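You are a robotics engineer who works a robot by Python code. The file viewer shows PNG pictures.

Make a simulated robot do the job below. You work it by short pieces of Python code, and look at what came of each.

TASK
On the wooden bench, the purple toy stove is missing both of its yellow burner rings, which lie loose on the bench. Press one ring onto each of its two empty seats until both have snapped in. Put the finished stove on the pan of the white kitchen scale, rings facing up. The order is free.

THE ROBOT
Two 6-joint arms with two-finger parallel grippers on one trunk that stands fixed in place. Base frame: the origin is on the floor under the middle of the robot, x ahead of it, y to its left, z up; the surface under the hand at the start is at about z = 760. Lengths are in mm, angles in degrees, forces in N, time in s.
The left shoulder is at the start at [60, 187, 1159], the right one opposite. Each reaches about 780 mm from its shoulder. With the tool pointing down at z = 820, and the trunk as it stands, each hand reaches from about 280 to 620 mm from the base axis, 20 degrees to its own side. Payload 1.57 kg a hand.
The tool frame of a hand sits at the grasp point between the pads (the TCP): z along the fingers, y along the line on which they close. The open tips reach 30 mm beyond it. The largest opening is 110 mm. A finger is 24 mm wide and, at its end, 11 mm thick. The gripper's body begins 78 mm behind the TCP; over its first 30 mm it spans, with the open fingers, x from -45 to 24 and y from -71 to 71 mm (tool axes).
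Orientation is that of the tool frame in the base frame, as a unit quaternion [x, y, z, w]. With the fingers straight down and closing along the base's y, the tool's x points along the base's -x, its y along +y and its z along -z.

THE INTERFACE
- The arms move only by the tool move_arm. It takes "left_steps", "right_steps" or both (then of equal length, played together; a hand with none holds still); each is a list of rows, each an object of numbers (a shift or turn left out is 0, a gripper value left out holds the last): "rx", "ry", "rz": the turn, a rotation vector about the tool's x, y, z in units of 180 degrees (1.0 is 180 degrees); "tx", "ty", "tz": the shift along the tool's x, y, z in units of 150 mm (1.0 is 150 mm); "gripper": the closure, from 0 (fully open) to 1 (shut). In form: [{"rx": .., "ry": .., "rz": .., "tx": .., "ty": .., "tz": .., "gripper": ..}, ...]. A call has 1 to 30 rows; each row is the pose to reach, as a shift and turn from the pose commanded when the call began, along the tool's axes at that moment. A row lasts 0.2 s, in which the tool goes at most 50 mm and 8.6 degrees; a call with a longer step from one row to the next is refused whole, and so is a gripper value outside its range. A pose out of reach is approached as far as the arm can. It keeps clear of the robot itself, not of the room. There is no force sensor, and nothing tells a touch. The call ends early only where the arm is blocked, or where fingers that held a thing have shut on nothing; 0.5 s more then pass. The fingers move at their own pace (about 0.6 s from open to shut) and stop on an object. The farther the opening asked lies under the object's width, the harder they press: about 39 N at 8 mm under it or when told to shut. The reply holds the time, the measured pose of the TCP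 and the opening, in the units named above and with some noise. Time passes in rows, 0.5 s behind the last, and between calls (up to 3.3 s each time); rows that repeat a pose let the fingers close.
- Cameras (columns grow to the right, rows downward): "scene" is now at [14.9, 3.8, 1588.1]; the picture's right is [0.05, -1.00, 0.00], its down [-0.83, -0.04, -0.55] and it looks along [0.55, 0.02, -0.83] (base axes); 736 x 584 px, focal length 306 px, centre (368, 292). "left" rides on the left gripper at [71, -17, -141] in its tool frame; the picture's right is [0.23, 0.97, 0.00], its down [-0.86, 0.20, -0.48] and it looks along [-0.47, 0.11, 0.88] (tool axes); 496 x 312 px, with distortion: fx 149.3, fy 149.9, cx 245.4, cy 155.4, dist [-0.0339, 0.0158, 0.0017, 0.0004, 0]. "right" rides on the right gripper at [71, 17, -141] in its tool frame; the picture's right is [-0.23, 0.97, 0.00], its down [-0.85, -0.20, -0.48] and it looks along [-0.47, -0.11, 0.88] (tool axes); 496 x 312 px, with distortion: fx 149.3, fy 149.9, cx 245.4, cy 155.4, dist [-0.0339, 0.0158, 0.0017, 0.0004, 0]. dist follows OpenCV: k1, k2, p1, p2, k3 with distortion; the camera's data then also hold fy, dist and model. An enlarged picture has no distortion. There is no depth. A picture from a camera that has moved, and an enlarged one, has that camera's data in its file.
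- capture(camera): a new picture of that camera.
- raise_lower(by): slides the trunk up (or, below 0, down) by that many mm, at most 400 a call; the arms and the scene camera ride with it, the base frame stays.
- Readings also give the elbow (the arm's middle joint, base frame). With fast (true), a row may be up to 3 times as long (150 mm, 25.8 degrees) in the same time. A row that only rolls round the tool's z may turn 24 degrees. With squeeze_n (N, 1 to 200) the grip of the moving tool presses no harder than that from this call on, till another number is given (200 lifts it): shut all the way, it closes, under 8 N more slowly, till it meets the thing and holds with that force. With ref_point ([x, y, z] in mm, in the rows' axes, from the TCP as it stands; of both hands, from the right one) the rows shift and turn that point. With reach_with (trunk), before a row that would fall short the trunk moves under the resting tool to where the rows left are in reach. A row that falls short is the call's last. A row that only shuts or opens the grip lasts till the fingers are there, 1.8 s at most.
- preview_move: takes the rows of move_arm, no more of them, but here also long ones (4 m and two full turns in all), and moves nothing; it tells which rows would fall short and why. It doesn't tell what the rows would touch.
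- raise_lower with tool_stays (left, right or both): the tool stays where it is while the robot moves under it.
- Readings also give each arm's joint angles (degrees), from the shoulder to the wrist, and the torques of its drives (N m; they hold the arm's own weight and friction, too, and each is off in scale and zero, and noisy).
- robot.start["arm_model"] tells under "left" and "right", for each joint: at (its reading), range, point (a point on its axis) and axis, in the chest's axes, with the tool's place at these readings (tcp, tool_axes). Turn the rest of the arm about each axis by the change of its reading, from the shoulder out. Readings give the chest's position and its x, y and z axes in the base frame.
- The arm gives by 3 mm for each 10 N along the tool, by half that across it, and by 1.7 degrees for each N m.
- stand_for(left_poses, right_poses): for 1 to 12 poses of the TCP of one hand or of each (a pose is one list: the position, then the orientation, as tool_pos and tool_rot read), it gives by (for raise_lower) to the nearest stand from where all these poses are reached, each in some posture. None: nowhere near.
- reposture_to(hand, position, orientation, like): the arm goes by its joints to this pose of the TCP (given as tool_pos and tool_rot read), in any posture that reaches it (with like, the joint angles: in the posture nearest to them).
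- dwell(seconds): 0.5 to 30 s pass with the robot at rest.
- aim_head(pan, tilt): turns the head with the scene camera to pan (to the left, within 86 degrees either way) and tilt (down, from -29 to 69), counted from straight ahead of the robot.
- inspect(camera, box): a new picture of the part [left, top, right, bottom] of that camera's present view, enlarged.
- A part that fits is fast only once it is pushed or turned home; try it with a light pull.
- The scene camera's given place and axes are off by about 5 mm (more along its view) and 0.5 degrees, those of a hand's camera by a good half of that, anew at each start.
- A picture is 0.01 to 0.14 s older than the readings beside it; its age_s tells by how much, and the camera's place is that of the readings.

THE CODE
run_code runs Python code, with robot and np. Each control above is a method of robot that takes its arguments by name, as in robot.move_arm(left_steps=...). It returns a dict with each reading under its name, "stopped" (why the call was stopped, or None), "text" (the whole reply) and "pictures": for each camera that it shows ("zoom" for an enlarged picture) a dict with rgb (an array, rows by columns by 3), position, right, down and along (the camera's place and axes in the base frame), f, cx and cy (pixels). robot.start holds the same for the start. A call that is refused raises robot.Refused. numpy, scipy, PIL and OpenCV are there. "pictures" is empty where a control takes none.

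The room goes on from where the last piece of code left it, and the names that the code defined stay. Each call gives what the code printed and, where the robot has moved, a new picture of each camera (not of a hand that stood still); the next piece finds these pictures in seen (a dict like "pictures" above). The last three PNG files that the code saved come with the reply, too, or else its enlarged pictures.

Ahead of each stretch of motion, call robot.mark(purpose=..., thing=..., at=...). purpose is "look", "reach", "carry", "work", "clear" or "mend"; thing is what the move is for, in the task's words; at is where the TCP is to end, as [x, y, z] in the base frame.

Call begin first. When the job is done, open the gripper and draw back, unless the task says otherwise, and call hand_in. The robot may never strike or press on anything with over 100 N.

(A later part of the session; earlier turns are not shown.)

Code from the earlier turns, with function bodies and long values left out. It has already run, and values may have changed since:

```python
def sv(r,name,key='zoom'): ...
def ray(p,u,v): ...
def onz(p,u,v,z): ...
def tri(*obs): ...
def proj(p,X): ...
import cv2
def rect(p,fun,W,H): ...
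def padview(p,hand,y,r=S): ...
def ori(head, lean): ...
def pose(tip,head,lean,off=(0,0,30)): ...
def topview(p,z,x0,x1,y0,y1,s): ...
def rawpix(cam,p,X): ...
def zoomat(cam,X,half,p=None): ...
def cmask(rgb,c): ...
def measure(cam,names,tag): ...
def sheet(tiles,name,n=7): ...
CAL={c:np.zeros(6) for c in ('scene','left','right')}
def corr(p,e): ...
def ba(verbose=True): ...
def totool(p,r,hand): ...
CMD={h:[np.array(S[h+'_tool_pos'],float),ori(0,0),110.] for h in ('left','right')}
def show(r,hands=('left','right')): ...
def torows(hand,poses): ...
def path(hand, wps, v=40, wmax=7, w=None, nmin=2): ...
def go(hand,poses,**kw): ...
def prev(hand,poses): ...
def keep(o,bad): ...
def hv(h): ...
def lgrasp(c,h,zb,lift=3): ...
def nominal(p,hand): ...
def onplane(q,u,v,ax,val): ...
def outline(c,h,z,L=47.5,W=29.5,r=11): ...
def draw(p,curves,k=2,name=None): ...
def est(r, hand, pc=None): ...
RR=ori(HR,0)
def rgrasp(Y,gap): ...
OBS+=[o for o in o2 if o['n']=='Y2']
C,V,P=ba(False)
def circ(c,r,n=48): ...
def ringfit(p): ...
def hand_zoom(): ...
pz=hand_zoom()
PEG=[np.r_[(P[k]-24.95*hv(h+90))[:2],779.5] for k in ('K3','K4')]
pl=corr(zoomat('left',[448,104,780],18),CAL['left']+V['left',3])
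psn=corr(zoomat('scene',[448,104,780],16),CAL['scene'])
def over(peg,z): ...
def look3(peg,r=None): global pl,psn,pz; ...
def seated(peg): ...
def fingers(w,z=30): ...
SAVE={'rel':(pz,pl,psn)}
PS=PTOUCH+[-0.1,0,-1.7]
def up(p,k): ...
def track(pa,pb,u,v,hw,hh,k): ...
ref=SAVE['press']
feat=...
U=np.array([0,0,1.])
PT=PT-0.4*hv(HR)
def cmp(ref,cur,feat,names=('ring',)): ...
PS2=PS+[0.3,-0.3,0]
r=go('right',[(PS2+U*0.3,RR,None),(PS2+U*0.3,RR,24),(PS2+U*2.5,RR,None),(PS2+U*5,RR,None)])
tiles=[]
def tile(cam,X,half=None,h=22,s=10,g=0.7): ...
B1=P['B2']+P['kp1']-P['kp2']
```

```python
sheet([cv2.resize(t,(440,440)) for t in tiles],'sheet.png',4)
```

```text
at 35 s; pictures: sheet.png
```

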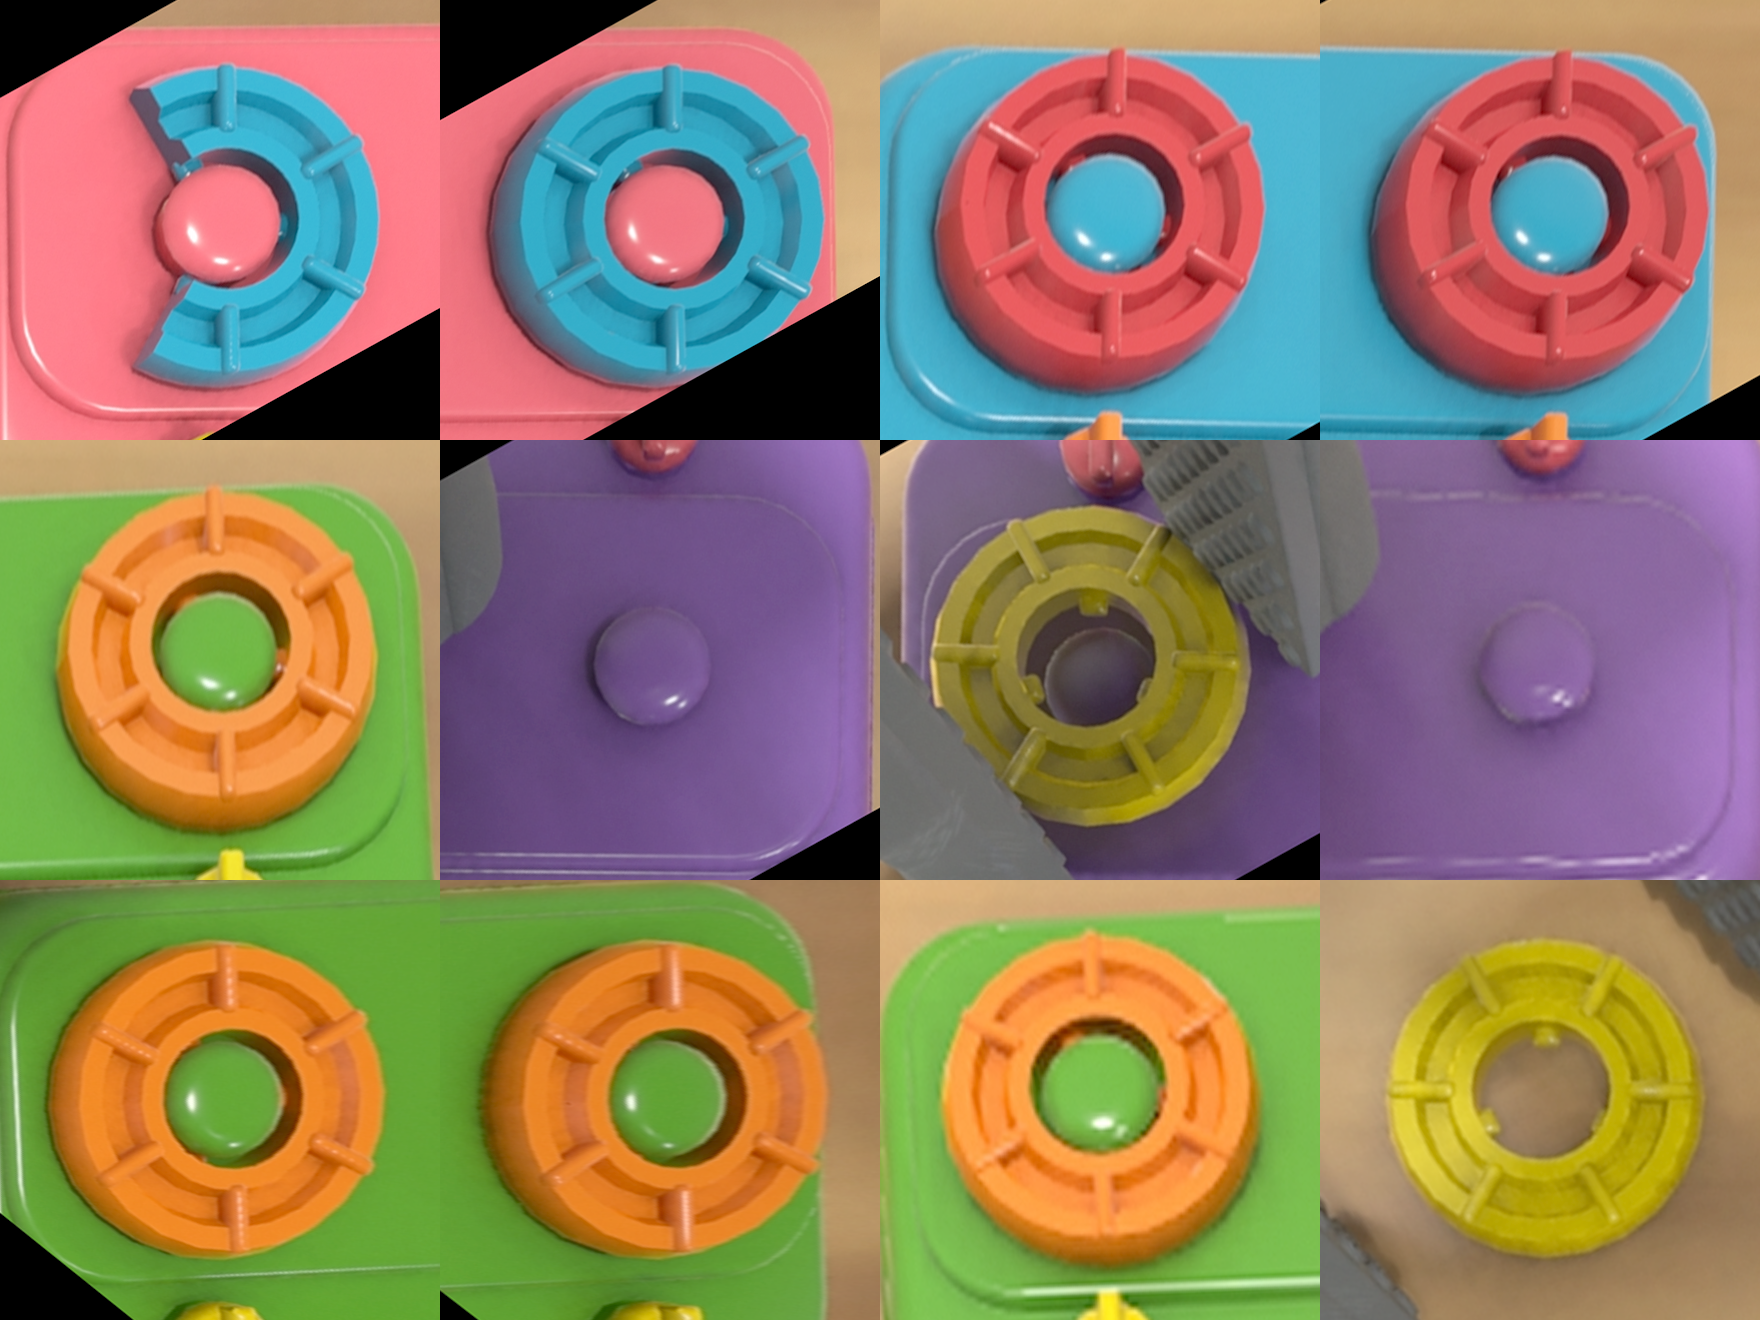

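```python
def ecc(pa,pb,box,k=1,mode=cv2.MOTION_TRANSLATION):
    A=pa['rgb'].astype(np.float32);B=pb['rgb'].astype(np.float32)
    x0,y0,x1,y1=box
    T=A[y0:y1,x0:x1]
    Bp=cv2.copyMakeBorder(B,40,40,40,40,cv2.BORDER_REPLICATE)
    m=cv2.matchTemplate(Bp[y0:y1+80,x0:x1+80],T,cv2.TM_CCOEFF_NORMED);_,s,_,l=cv2.minMaxLoc(m)
    def sub(a,b,c): return (a-c)/(2*(a-2*b+c))
    i,j=l[1],l[0]
    return np.array([j-40+sub(*m[i,j-1:j+2]),i-40+sub(*m[i-1:i+2,j])])
a=SAVE['after'][2]
for s in ('rel','grip','press','pull','top','toppress','after','pull2'):
    b=SAVE[s][2]
    print(s,'knob2',ecc(a,b,(575,145,645,220)),'cornerL',ecc(a,b,(185,420,225,480)),'green',ecc(a,b,(570,25,700,75)),'edge',ecc(a,b,(300,545,700,580)),b['cx'],b['cy'])
a=SAVE['after'][1]
for s in ('rel','grip','press','pull','top','toppress','after','pull2'):
    b=SAVE[s][1]
    print(s,'knob',ecc(a,b,(380,158,448,218)),'corner',ecc(a,b,(430,2,494,60)),'benchedge/floor',ecc(a,b,(2,150,40,195)),b['cx'],b['cy'])
tl=[]
for s in ('rel','top','toppress','after'):
    p=SAVE[s][0];c={'rel':(243,142),'top':(240,123),'toppress':(238,136),'after':(240,152)}[s]
    im=p['rgb'][c[1]-45:c[1]+45,c[0]-45:c[0]+45]
    tl.append(cv2.resize((255*(im/255.)**.55).astype(np.uint8),None,fx=5,fy=5,interpolation=cv2.INTER_CUBIC))
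sheet(tl,'sheet.png',4)
```

```text
rel knob2 [1.56 0.39] cornerL [2.05 0.81] green [34.98  0.08] edge [8.61 0.65] 984.0 116.0
grip knob2 [1.05 0.7 ] cornerL [0.8  0.13] green [36.88  0.06] edge [5.09 0.46] 984.0 116.0
press knob2 [-4.43 12.05] cornerL [-2.83 10.95] green [-11.8  13.1] edge [-6.83  9.52] 984.0 132.0
pull knob2 [0.49 0.47] cornerL [ 0.43 -0.48] green [-28.26  -0.41] edge [ 7.18 -0.33] 984.0 116.0
top knob2 [0.14 0.96] cornerL [-0.24  0.25] green [8.44 0.03] edge [-2.53 -0.01] 984.0 116.0
toppress knob2 [-5.36 10.73] cornerL [-2.75  9.58] green [-7.59 12.  ] edge [-6.84  7.73] 984.0 132.0
after knob2 [ 0.   -0.01] cornerL [-0. -0.] green [0.   0.01] edge [ 0.   -0.01] 984.0 116.0
pull2 knob2 [-0.8   0.52] cornerL [-0.85 -0.18] green [30.31  0.05] edge [0.24 0.35] 984.0 116.0
rel knob [-1.44  1.87] corner [-1.49  2.24] benchedge/floor [-0.86  0.11] 331.0 458.9
grip knob [-1.1   1.18] corner [-2.09  1.13] benchedge/floor [-0.88  0.12] 331.0 458.9
press knob [-3.03  9.82] corner [-4.23  9.19] benchedge/floor [-3.29 13.67] 318.2 470.9
pull knob [-0.94 12.51] corner [-1.03 12.93] benchedge/floor [ 1.08 13.8 ] 330.8 470.9
top knob [-1.93 14.71] corner [-1.85 14.86] benchedge/floor [ 0.33 13.75] 330.8 470.9
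toppress knob [1.15 8.64] corner [1.95 8.88] benchedge/floor [-0.04 13.9 ] 318.2 470.9
after knob [-0.01 -0.  ] corner [-0.   -0.01] benchedge/floor [ 0.01 -0.  ] 331.0 458.9
pull2 knob [-0.34  0.05] corner [-0.68 -0.18] benchedge/floor [-0.75  0.05] 331.0 458.9
at 35 s; pictures: sheet.png
```

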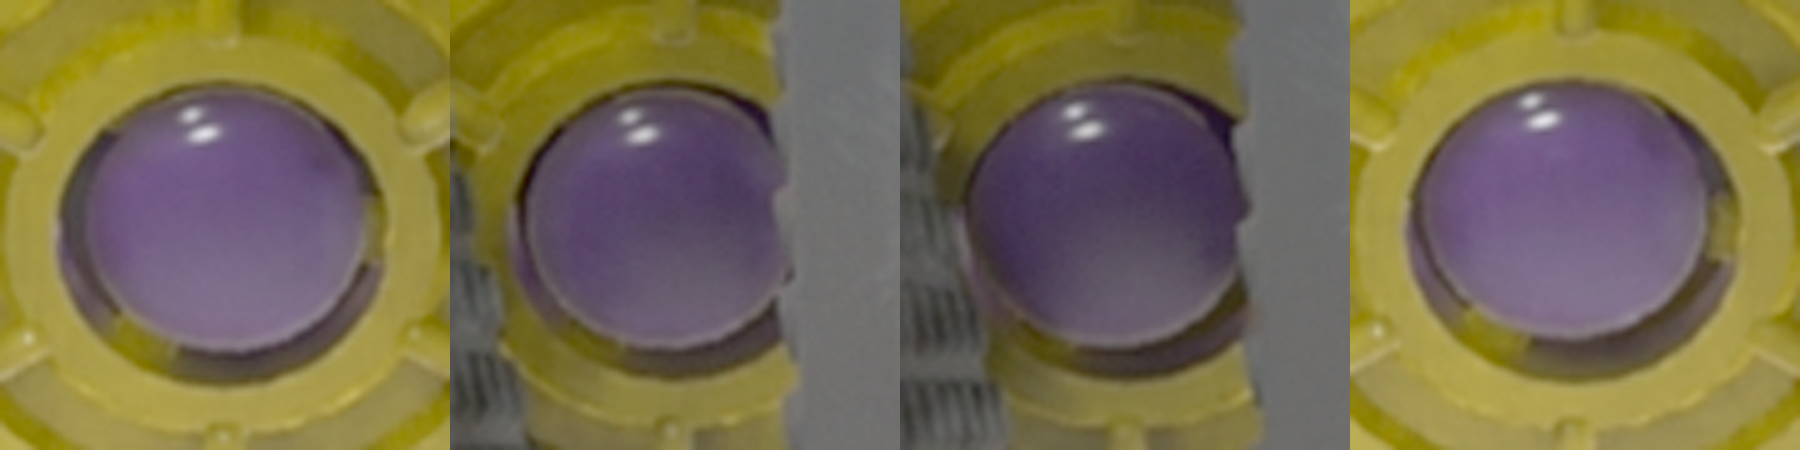

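```python
f2={'knob':((828,398,60,48),(605,194,32,32)),'ring':((660,300,70,70),(365,365,28,28)),'finger':((470,240,85,40),(290,385,38,24))}
for s in ('top','after','rel','press'):
    print(s);cmp(SAVE['toppress'],SAVE[s],f2,('ring','finger') if s in('top','press') else ('ring',))
# peg and knob in the tool frame during the top press
q=corr(nominal(SAVE['toppress'][0],'right'),CAL['right'])
g=onplane(q,470.5/2-.25,269/2-.25,2,31);print(g,g+RR.inv().apply(P['K3']-PEG[0]))
sheet([(255*(up(SAVE[s][1],1.7)/255.)**.7).astype(np.uint8) for s in ('top','toppress','after','press')],'sheet.png',2)
```

```text
top
ring [-0.38 -0.17  0.7 ] 0.97 0.97
finger [4.52 2.64 4.13] 0.56 0.6
after
ring [ 0.15 -0.05  0.76] 0.91 0.89
rel
ring [ 0.04 -0.76  0.73] 0.91 0.89
press
ring [ 0.32 -0.24  0.2 ] 0.91 0.92
finger [-2.5   3.25  0.03] 0.38 0.52
[-1.8  -0.97 31.  ] [-20.19 -17.82  32.13]
at 35 s; pictures: sheet.png
```

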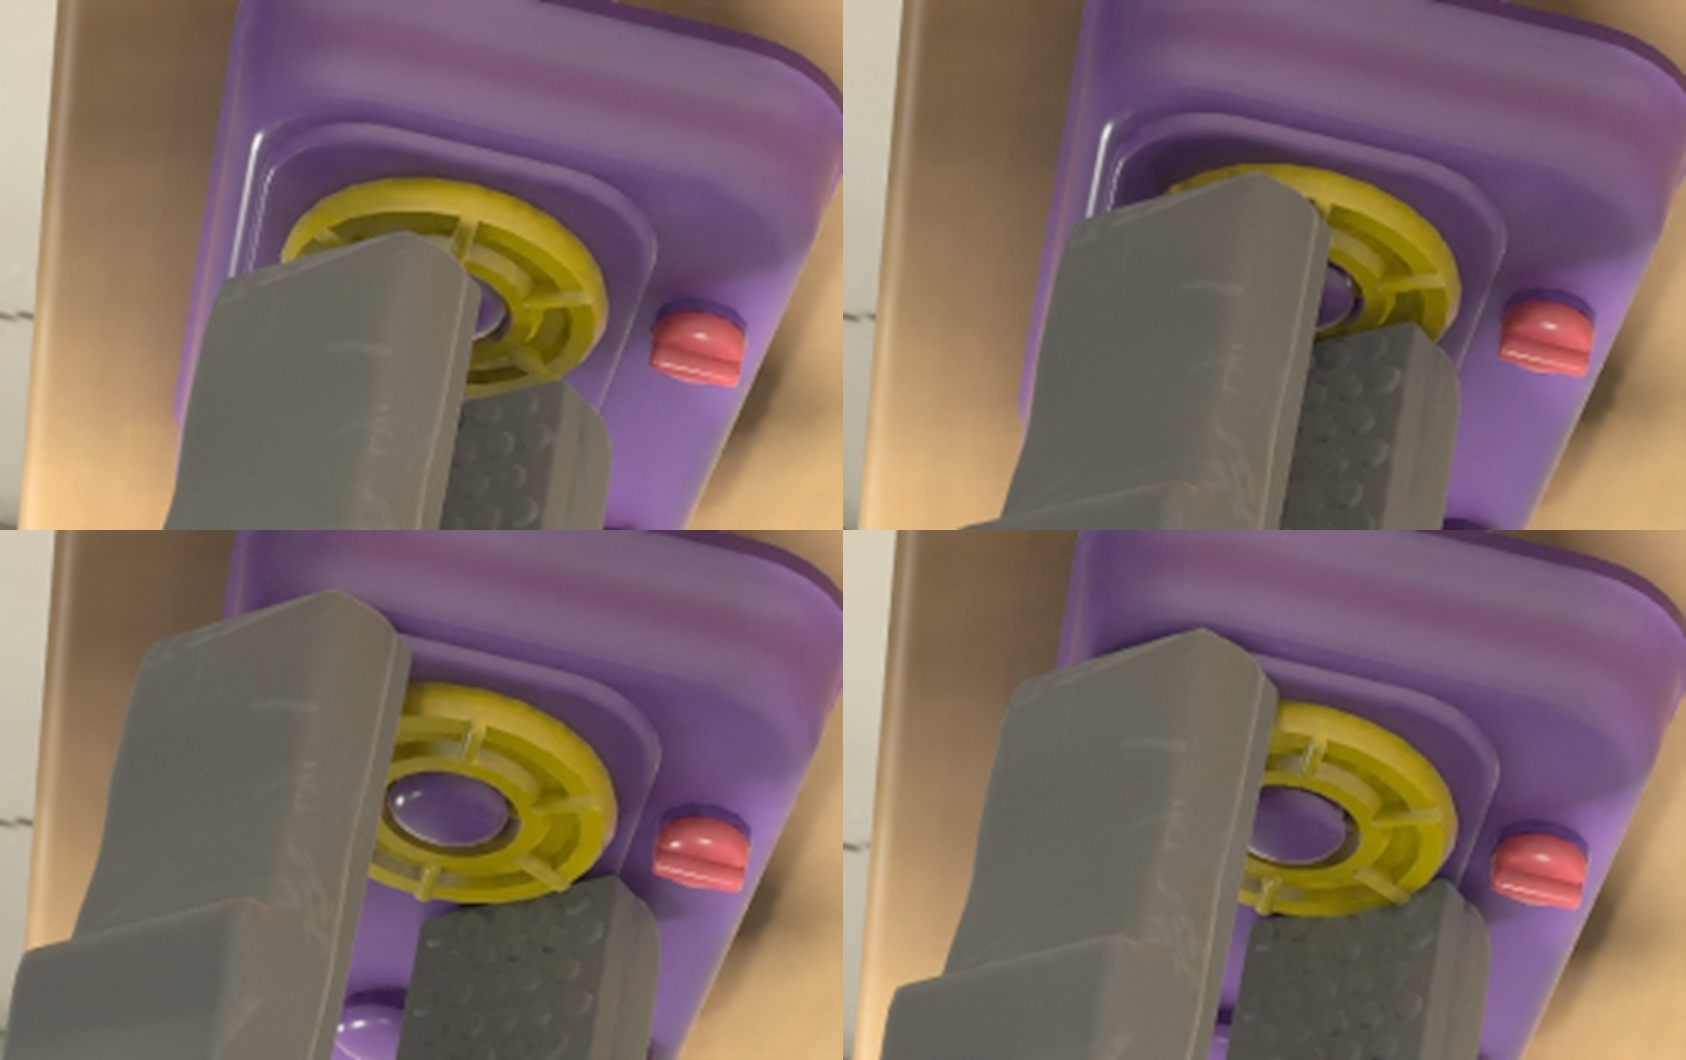

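```python
RING_T=np.array([-3.3,-0.15,29.0])
R2=ori(12,0)
ringc=PS2+RR.apply(RING_T)+[0.1,0.1,0]
def at(R,dz): return ringc-R.apply(RING_T)+U*dz
robot.mark(purpose='mend',thing='yellow burner ring',at=[float(x) for x in at(R2,1)])
ps=[(at(ori(h,0),d),ori(h,0),None) for h,d in ((41,16),(36,36),(30,52),(24,55),(18,44),(13,24),(12,11),(12,6))]
r=go('right',ps)
look3(PEG[0],r);SAVE['hov2']=(pz,pl,psn)
```

```text
t 36.9 stopped None chest [2.7, 1.9, 1057.7]
right pos [439.9, 126.9, 814.1] err [-0.69  1.11  1.3 ] roterr [ 0.01 -0.11  0.29] w 29.6
   q [-39.6, 59.9, 0.0, 64.5, -0.1, 55.4, 27.4] tau [-0.65, -14.91, 0.01, -4.72, 0.07, 0.19, 0.03]
est [439.6  126.61 813.72] ring [442.92 127.19 784.73]
ring px 240.7 143.6 15604.5 [-2.94 -0.01 28.3 ]
at 37 s; pictures: scene, right, a.png, b.png, c.png
```

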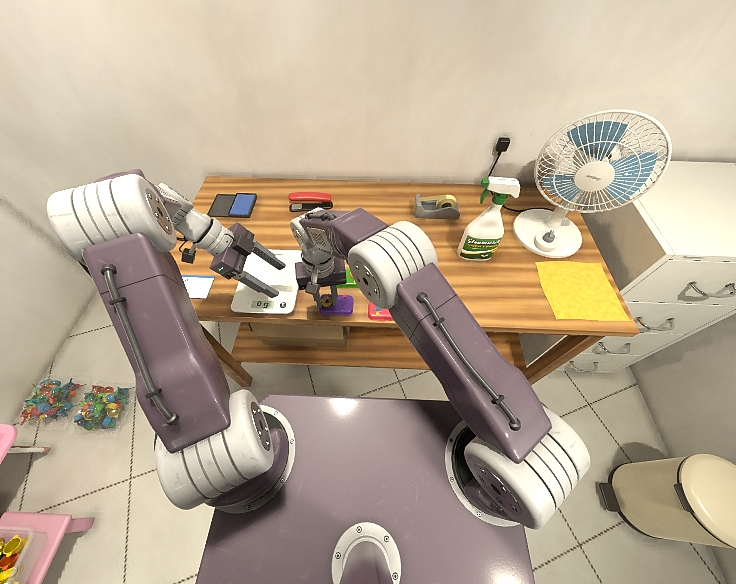

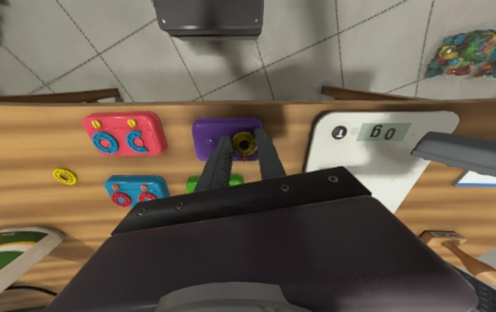

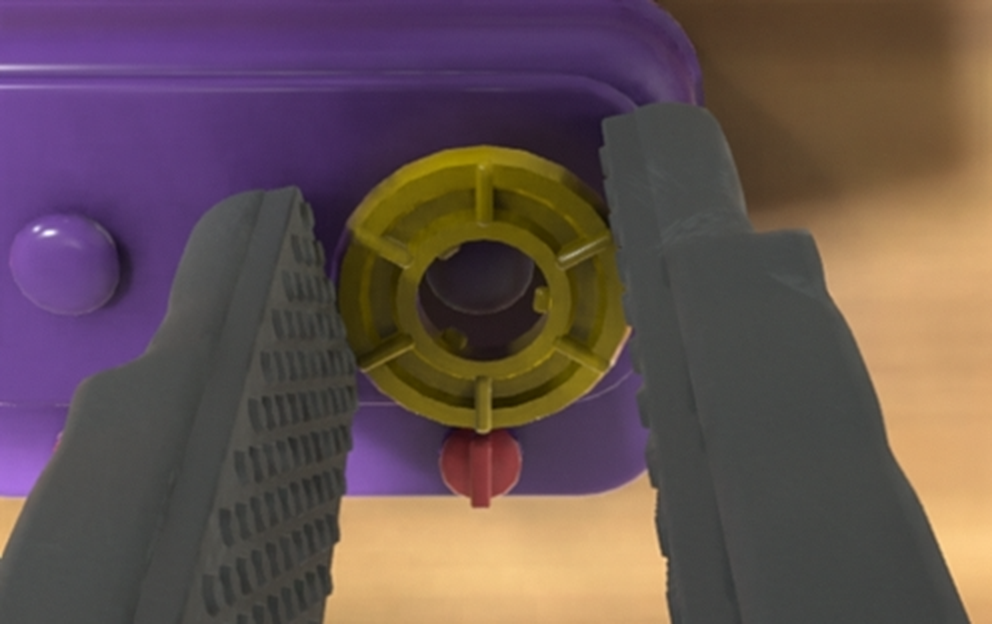

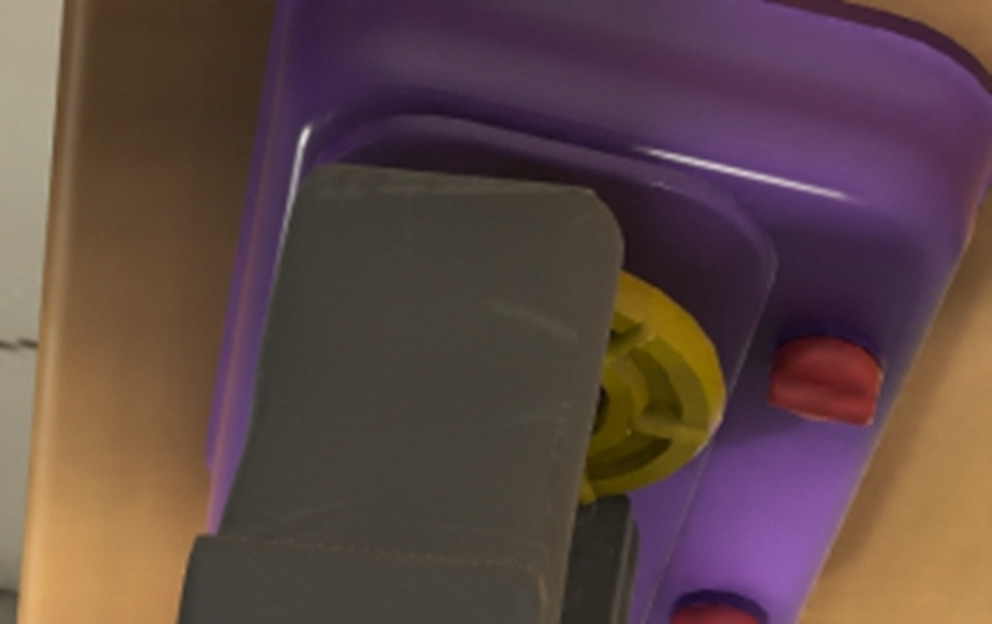

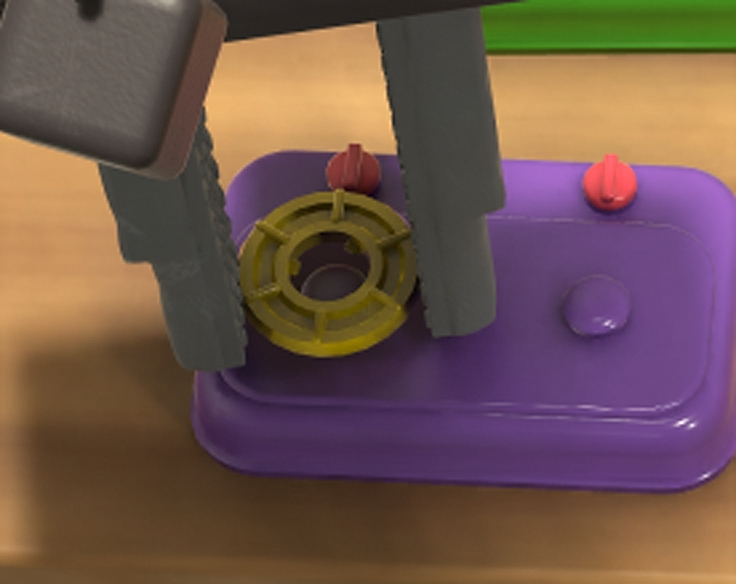

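```python
ringc=ringc+[-0.9,-0.4,0]
robot.mark(purpose='work',thing='yellow burner ring',at=[float(x) for x in at(R2,1)])
r=go('right',[(at(R2,3.5),R2,None),(at(R2,1.1),R2,None),(at(R2,1.1),R2,35),(at(R2,1.1),R2,20)])
look3(PEG[0],r);SAVE['grip3']=(pz,pl,psn)
```

```text
t 38.0 stopped None chest [2.7, 2.0, 1057.7]
right pos [437.6, 126.6, 808.1] err [-2.09  1.21  0.2 ] roterr [-0.24  0.09 -0.29] w 29.4
   q [-39.7, 60.4, 0.0, 64.7, -0.2, 54.9, 28.0] tau [-0.64, -14.76, 0.23, -5.04, 0.04, 0.14, -0.01]
est [437.82 126.28 807.76] ring [441.05 126.69 778.76]
ring px 239.9 141.8 15520.0 [-2.51 -0.07 28.3 ]
at 38 s; pictures: scene, right, a.png, b.png, c.png
```

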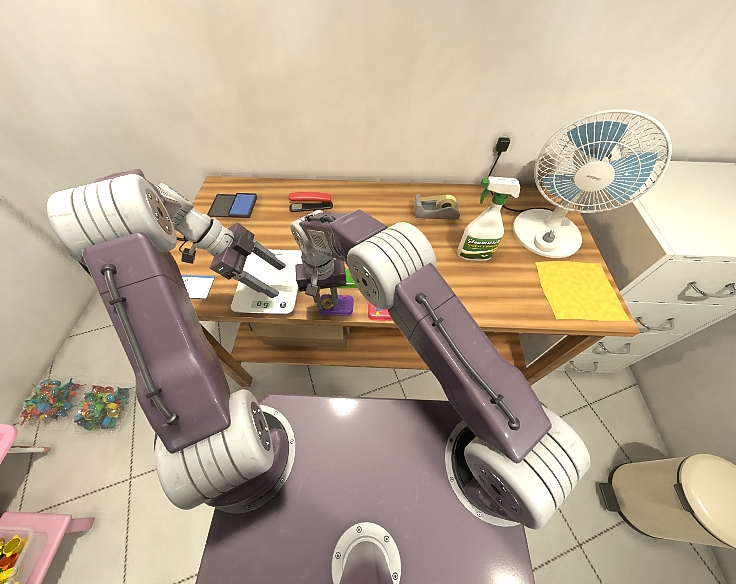

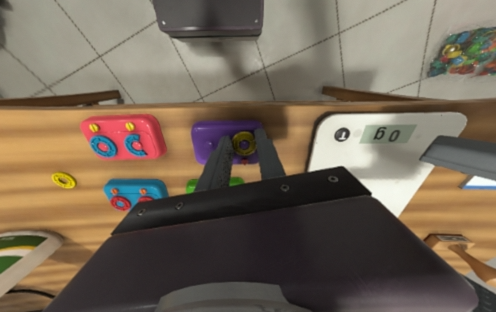

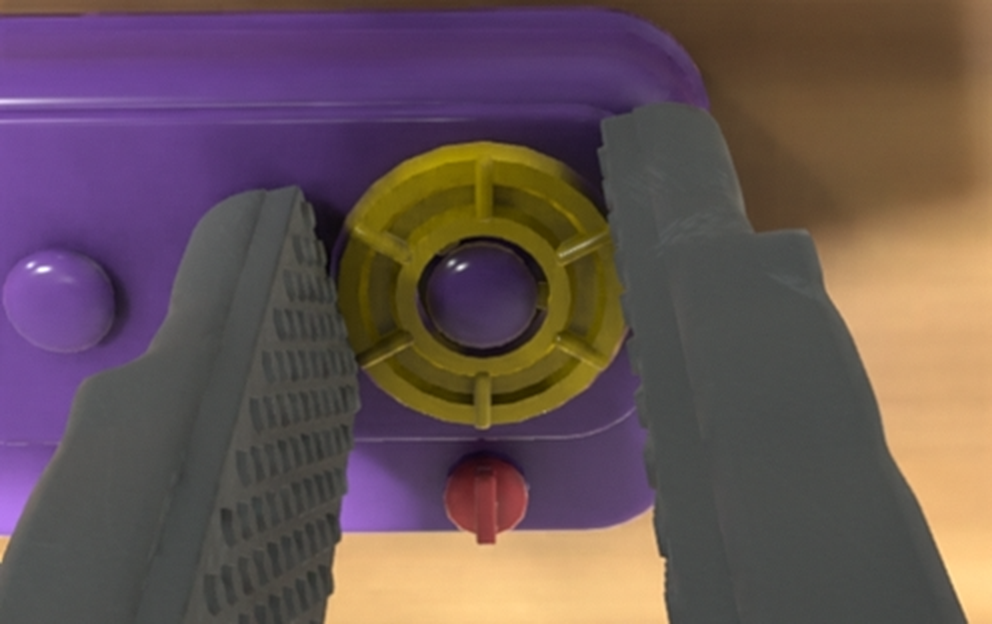

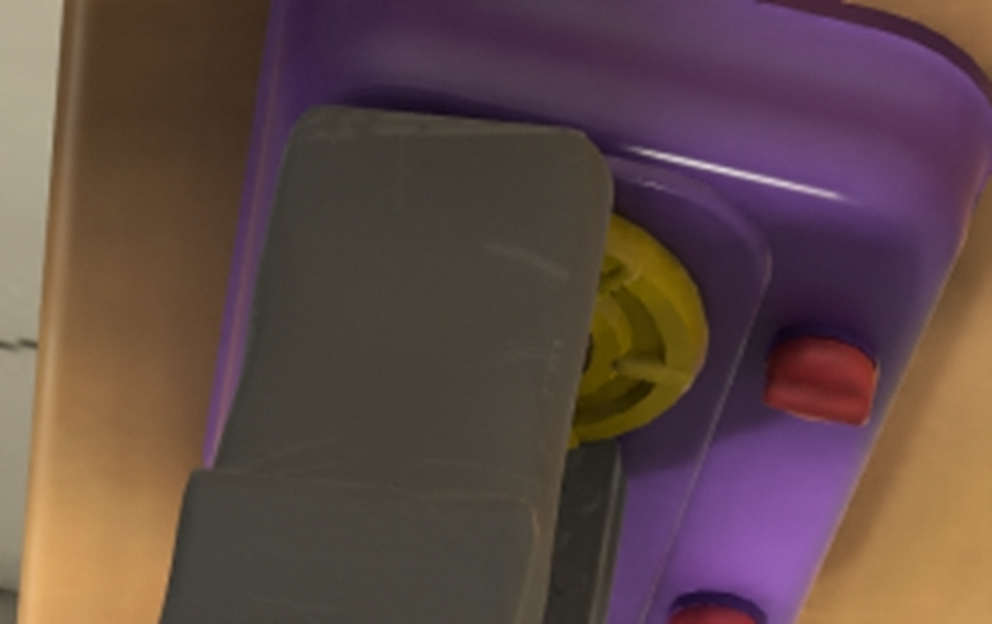

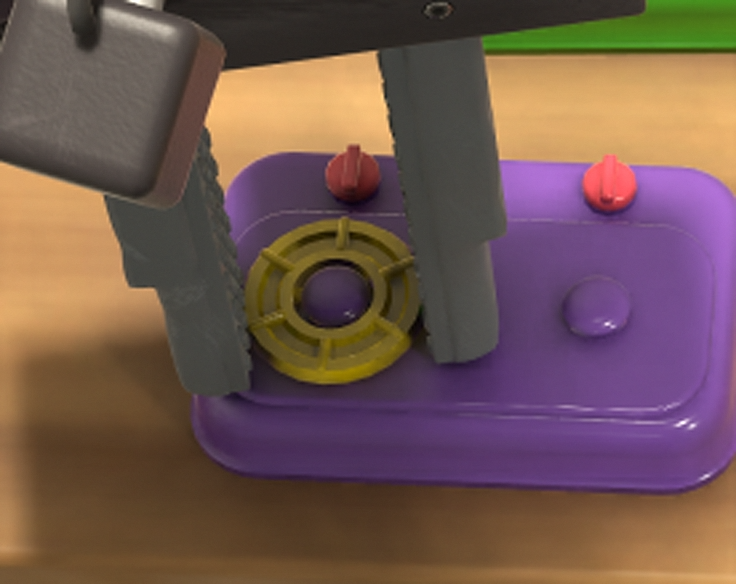

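```python
r=go('right',[(at(R2,d),R2,None) for d in (-2,-6,-10,-14,-18,-21)])
look3(PEG[0],r);SAVE['press3']=(pz,pl,psn)
f3={'knob':((822,378,60,48),(609,184,32,32)),'ring':((660,330,45,85),(335,300,70,75)),'finger':((560,150,60,35),(462,345,40,24))}
cmp(SAVE['grip3'],SAVE['press3'],f3,('ring','finger'))
cmp(SAVE['grip3'],SAVE['hov2'],f3,('ring','finger'))
```

```text
t 39.8 stopped stopped in row 6 (right hand): the arm was blocked; the commanded pose is now the measured one chest [2.8, 2.2, 1057.2]
right pos [442.6, 129.4, 806.8] err [ 2.91  4.01 21.  ] roterr [ 0.21 -0.9  -0.07] w 29.5
   q [-39.8, 60.5, 0.0, 64.7, -0.5, 53.7, 28.1] tau [-0.27, -11.93, 0.45, -3.0, -0.01, 0.57, 0.0]
time_s: 39.8
left_tool_pos: [447.2, 255.2, 891.6]
left_tool_rot: [0.675, 0.673, -0.215, 0.212]
left_gripper_width: 72.8
left_joint angles: [28.0, 45.6, 0.0, 86.0, 32.6, 70.1, -135.5]
left_joint torques: [-0.54, -13.68, 0.75, -2.98, 0.48, 0.49, -0.12]
left_elbow: [260.2, 295.9, 1234.7]
right_tool_pos: [442.6, 129.4, 806.8]
right_tool_rot: [-0.104, 0.995, 0.001, 0.008]
right_gripper_width: 29.5
right_joint angles: [-39.8, 60.5, 0.0, 64.7, -0.5, 53.7, 28.1]
right_joint torques: [-0.27, -11.93, 0.45, -3.0, -0.01, 0.57, 0.0]
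right_elbow: [265.4, -16.4, 1167.2]
right joints allow a turn about the tool's z of: [140.0, -200.0]
trunk travel left (down, up): [-587.0, 403.0]
chest position: [2.8, 2.2, 1057.2]
chest axes: [[1.0, 0.0001, -0.0015], [-0.0001, 1.0, -0.0016], [0.0015, 0.0016, 1.0]]
head pan, tilt: [2.6, 56.3]
stopped in row 6 (right hand): the arm was blocked; the commanded pose is now the measured one
est [441.43 129.16 807.37] ring [445.18 129.84 778.43]
ring px 239.8 142.8 15559.5 [-2.75 -0.14 28.3 ]
ring [0.67 1.46 0.2 ] 0.66 0.96
finger [-4.44  1.95  2.98] 0.59 0.97
ring [1.81 0.52 5.69] 0.9 0.89
finger [1.34 0.12 6.16] 0.68 0.92
at 40 s; pictures: scene, right, a.png, b.png, c.png
```

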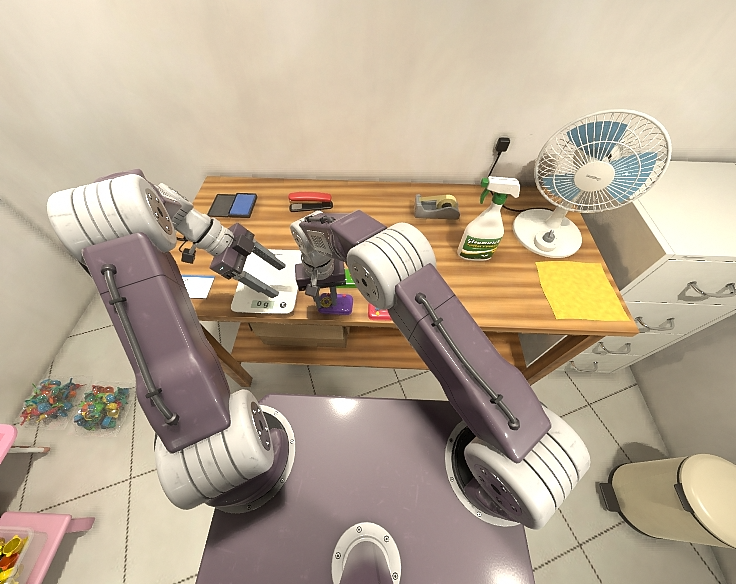

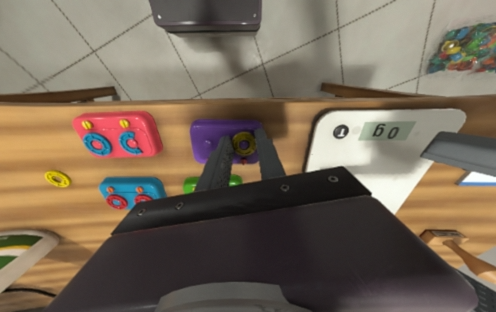

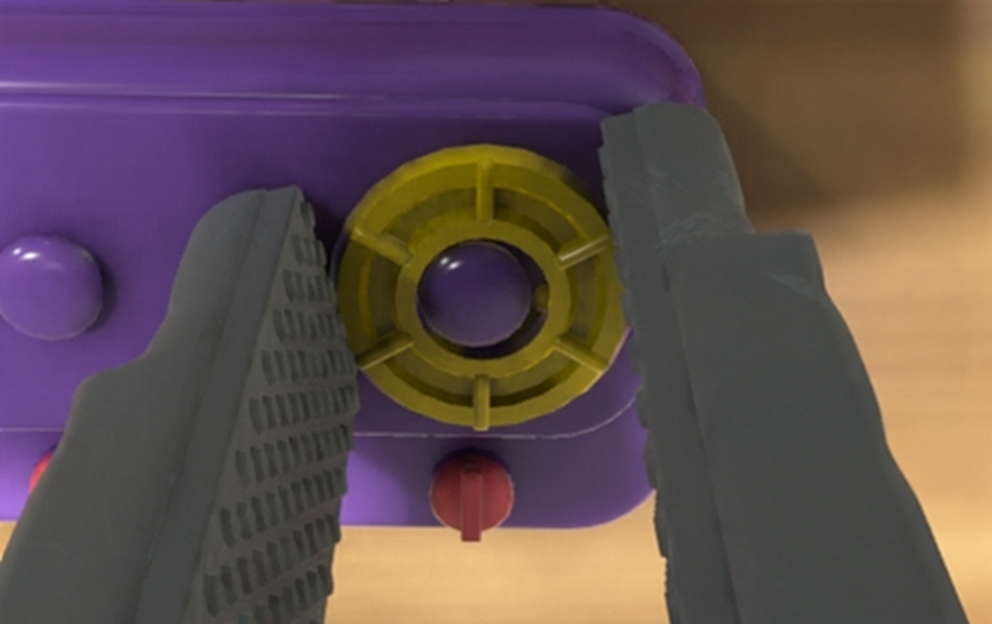

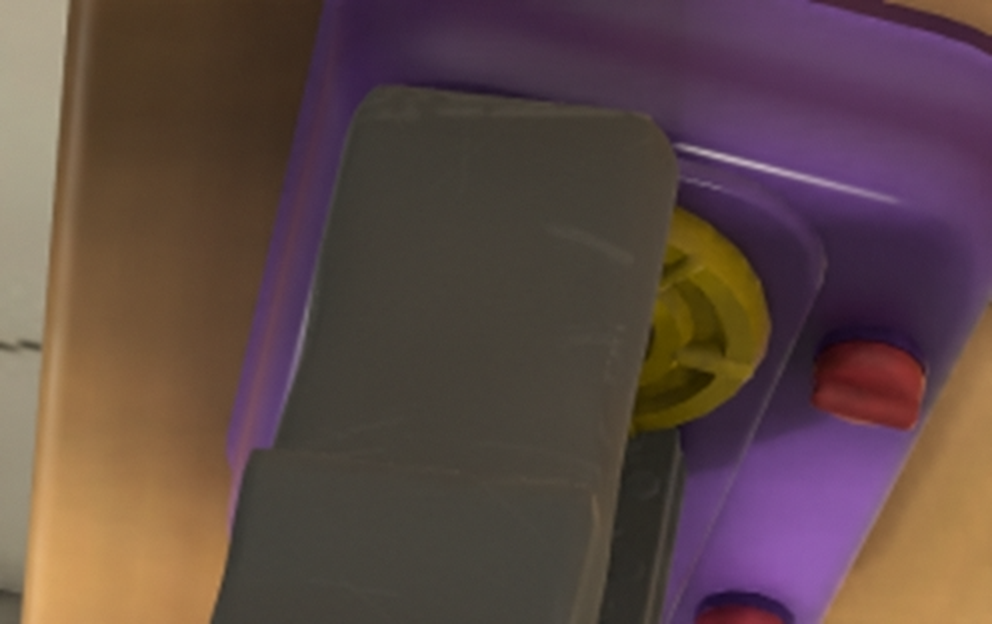

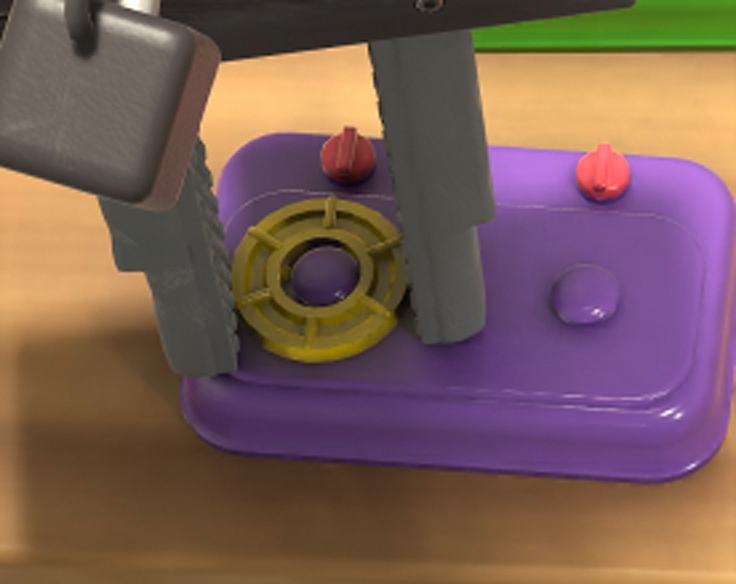

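```python
pe,Re=est(r,'right')
CMD['right'][0]=pe+[0.8,0,-2.5];CMD['right'][1]=Re
p0=CMD['right'][0].copy()
r=go('right',[(p0+[-0.5,-0.5,1.8],Re,None),(p0+[-0.8,-0.8,3.3],Re,None)])
look3(PEG[0],r);SAVE['pull3']=(pz,pl,psn)
f4={'knob':((868,382,60,48),(603,173,32,32)),'ring':((722,330,45,85),(325,280,70,75)),'finger':((640,140,50,35),(450,325,40,24))}
cmp(SAVE['press3'],SAVE['pull3'],f4,('ring','finger'))
```

```text
t 40.8 stopped None chest [2.7, 2.0, 1057.6]
right pos [438.1, 128.0, 811.3] err [-3.33 -0.36  3.13] roterr [-0.07  0.18 -0.15] w 29.5
   q [-39.9, 59.9, 0.0, 65.8, -0.5, 53.5, 28.2] tau [-0.37, -14.82, 0.0, -5.23, 0.05, 0.17, -0.02]
est [438.29 127.6  810.27] ring [441.96 128.2  781.32]
ring px 239.8 142.7 15597.5 [-2.71 -0.14 28.3 ]
ring [-0.95 -1.01  1.5 ] 0.98 0.95
finger [-0.41 -0.72 -0.21] 0.66 0.97
at 41 s; pictures: scene, a.png, b.png, c.png
```

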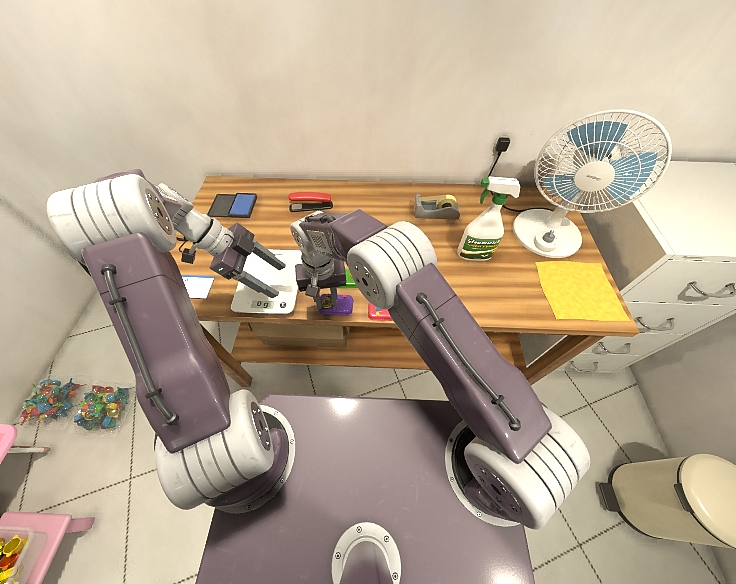

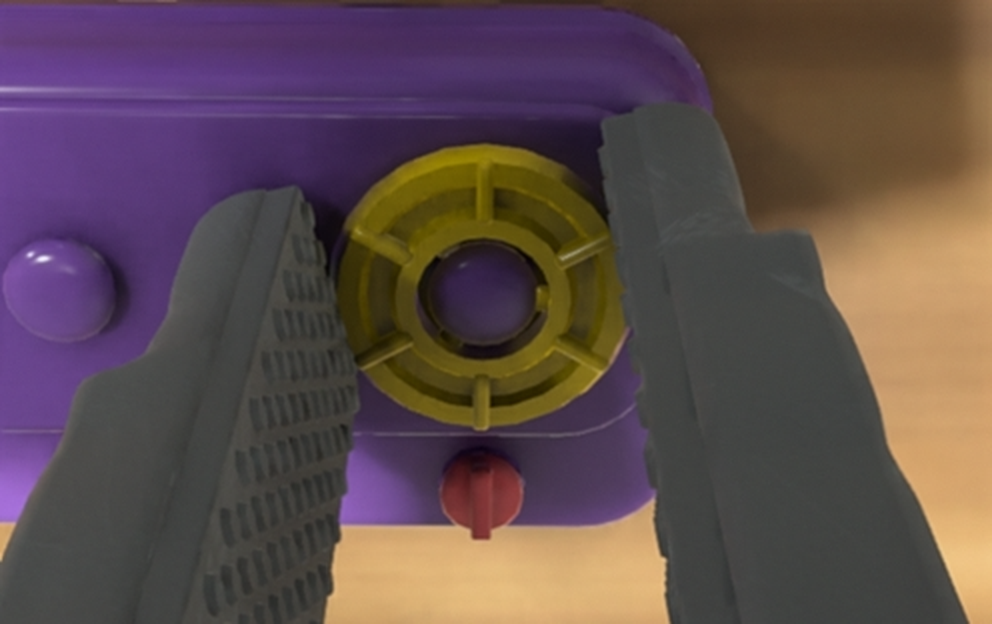

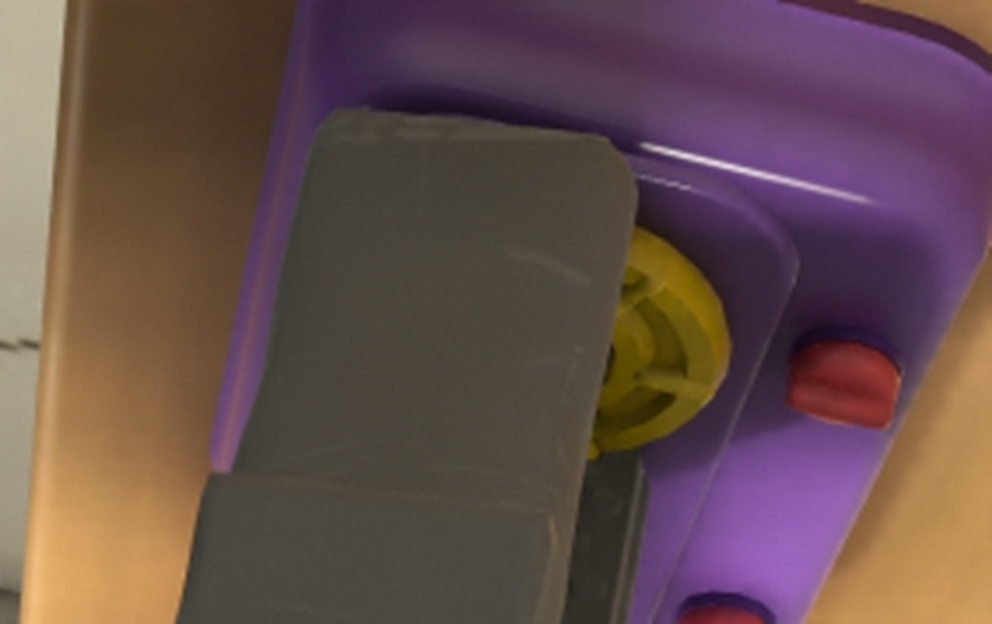

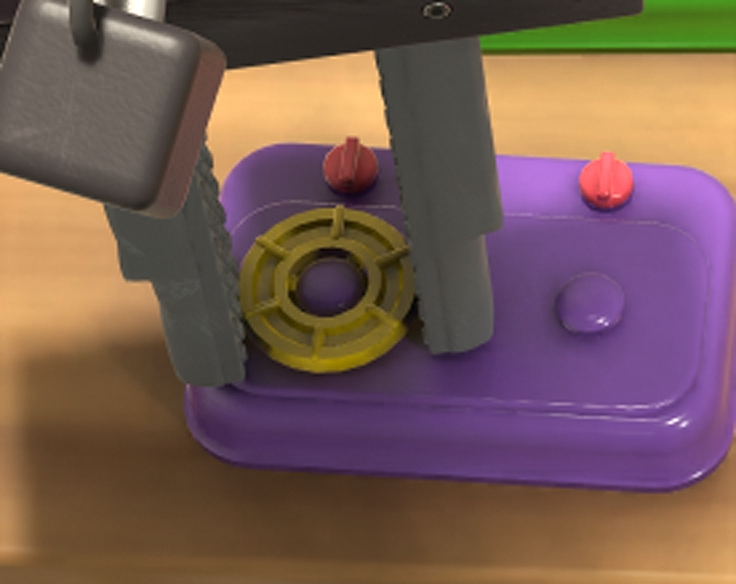

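```python
pe,Re2=est(r,'right');print(np.degrees((Re2*R2.inv()).as_rotvec()))
CMD['right'][0]=pe-np.array([-1,0.7,1.3]);CMD['right'][1]=Re2
def knobs(names=('K3','K4')):
    o1,t1=measure('scene',names,9);o3,t3=measure('left',names,9)
    out={}
    for n in names:
        a=[o for o in o1 if o['n']==n];b=[o for o in o3 if o['n']==n]
        if a: out[n]=onz(corr(a[0]['p'],CAL['scene']),*a[0]['uv'],778.17)
        print(n,out.get(n),b and onz(corr(b[0]['p'],CAL['left']+V['left',3]),*b[0]['uv'],778.17))
    return out
Kn=knobs();a=Kn['K4']-Kn['K3'];h=np.degrees(np.arctan2(a[1],a[0]));print(h)
PEG=[np.r_[(Kn[k]-24.95*hv(h+90))[:2],779.3] for k in ('K3','K4')];print(PEG)
cur=CMD['right'][0]+Re2.apply(RING_T)
ringc=cur+(PEG[1]-PEG[0])+[0.6,0,-1.6];print(cur,ringc)
R2=ori(11,0)
robot.mark(purpose='mend',thing='yellow burner ring',at=[float(x) for x in at(R2,2)])
p0=CMD['right'][0]
ps=path('right',[(p0+[0,0,14],Re2),((p0+at(R2,0))/2+U*30,R2),(at(R2,16),R2),(at(R2,6.5),R2)],v=16)
r=go('right',ps)
look3(PEG[1],r);SAVE['hov4']=(pz,pl,psn)
```

```text
[ 0.13 -0.81 -0.11]
K3 [469.35 127.14 778.17] [469.41 128.65 778.17]
K4 [468.29  83.15 778.17] [468.36  84.29 778.17]
-91.3770277703341
[array([444.41, 127.74, 779.3 ]), array([443.35,  83.75, 779.3 ])]
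[442.96 127.5  780.02] [442.5   83.51 778.42]
t 42.7 stopped None chest [2.8, 1.8, 1057.7]
right pos [440.2, 84.1, 813.2] err [ 0.97  1.08 -0.72] roterr [ 0.1   0.13 -0.09] w 29.5
   q [-35.4, 54.7, 0.0, 76.0, 0.2, 49.3, 24.3] tau [-0.41, -14.46, 0.02, -4.27, 0.02, 0.05, 0.03]
est [439.86  83.89 813.49] ring [443.09  84.42 784.48]
ring px 239.6 142.6 15693.0 [-2.69 -0.17 28.3 ]
at 43 s; pictures: scene, right, a.png, b.png, c.png
```

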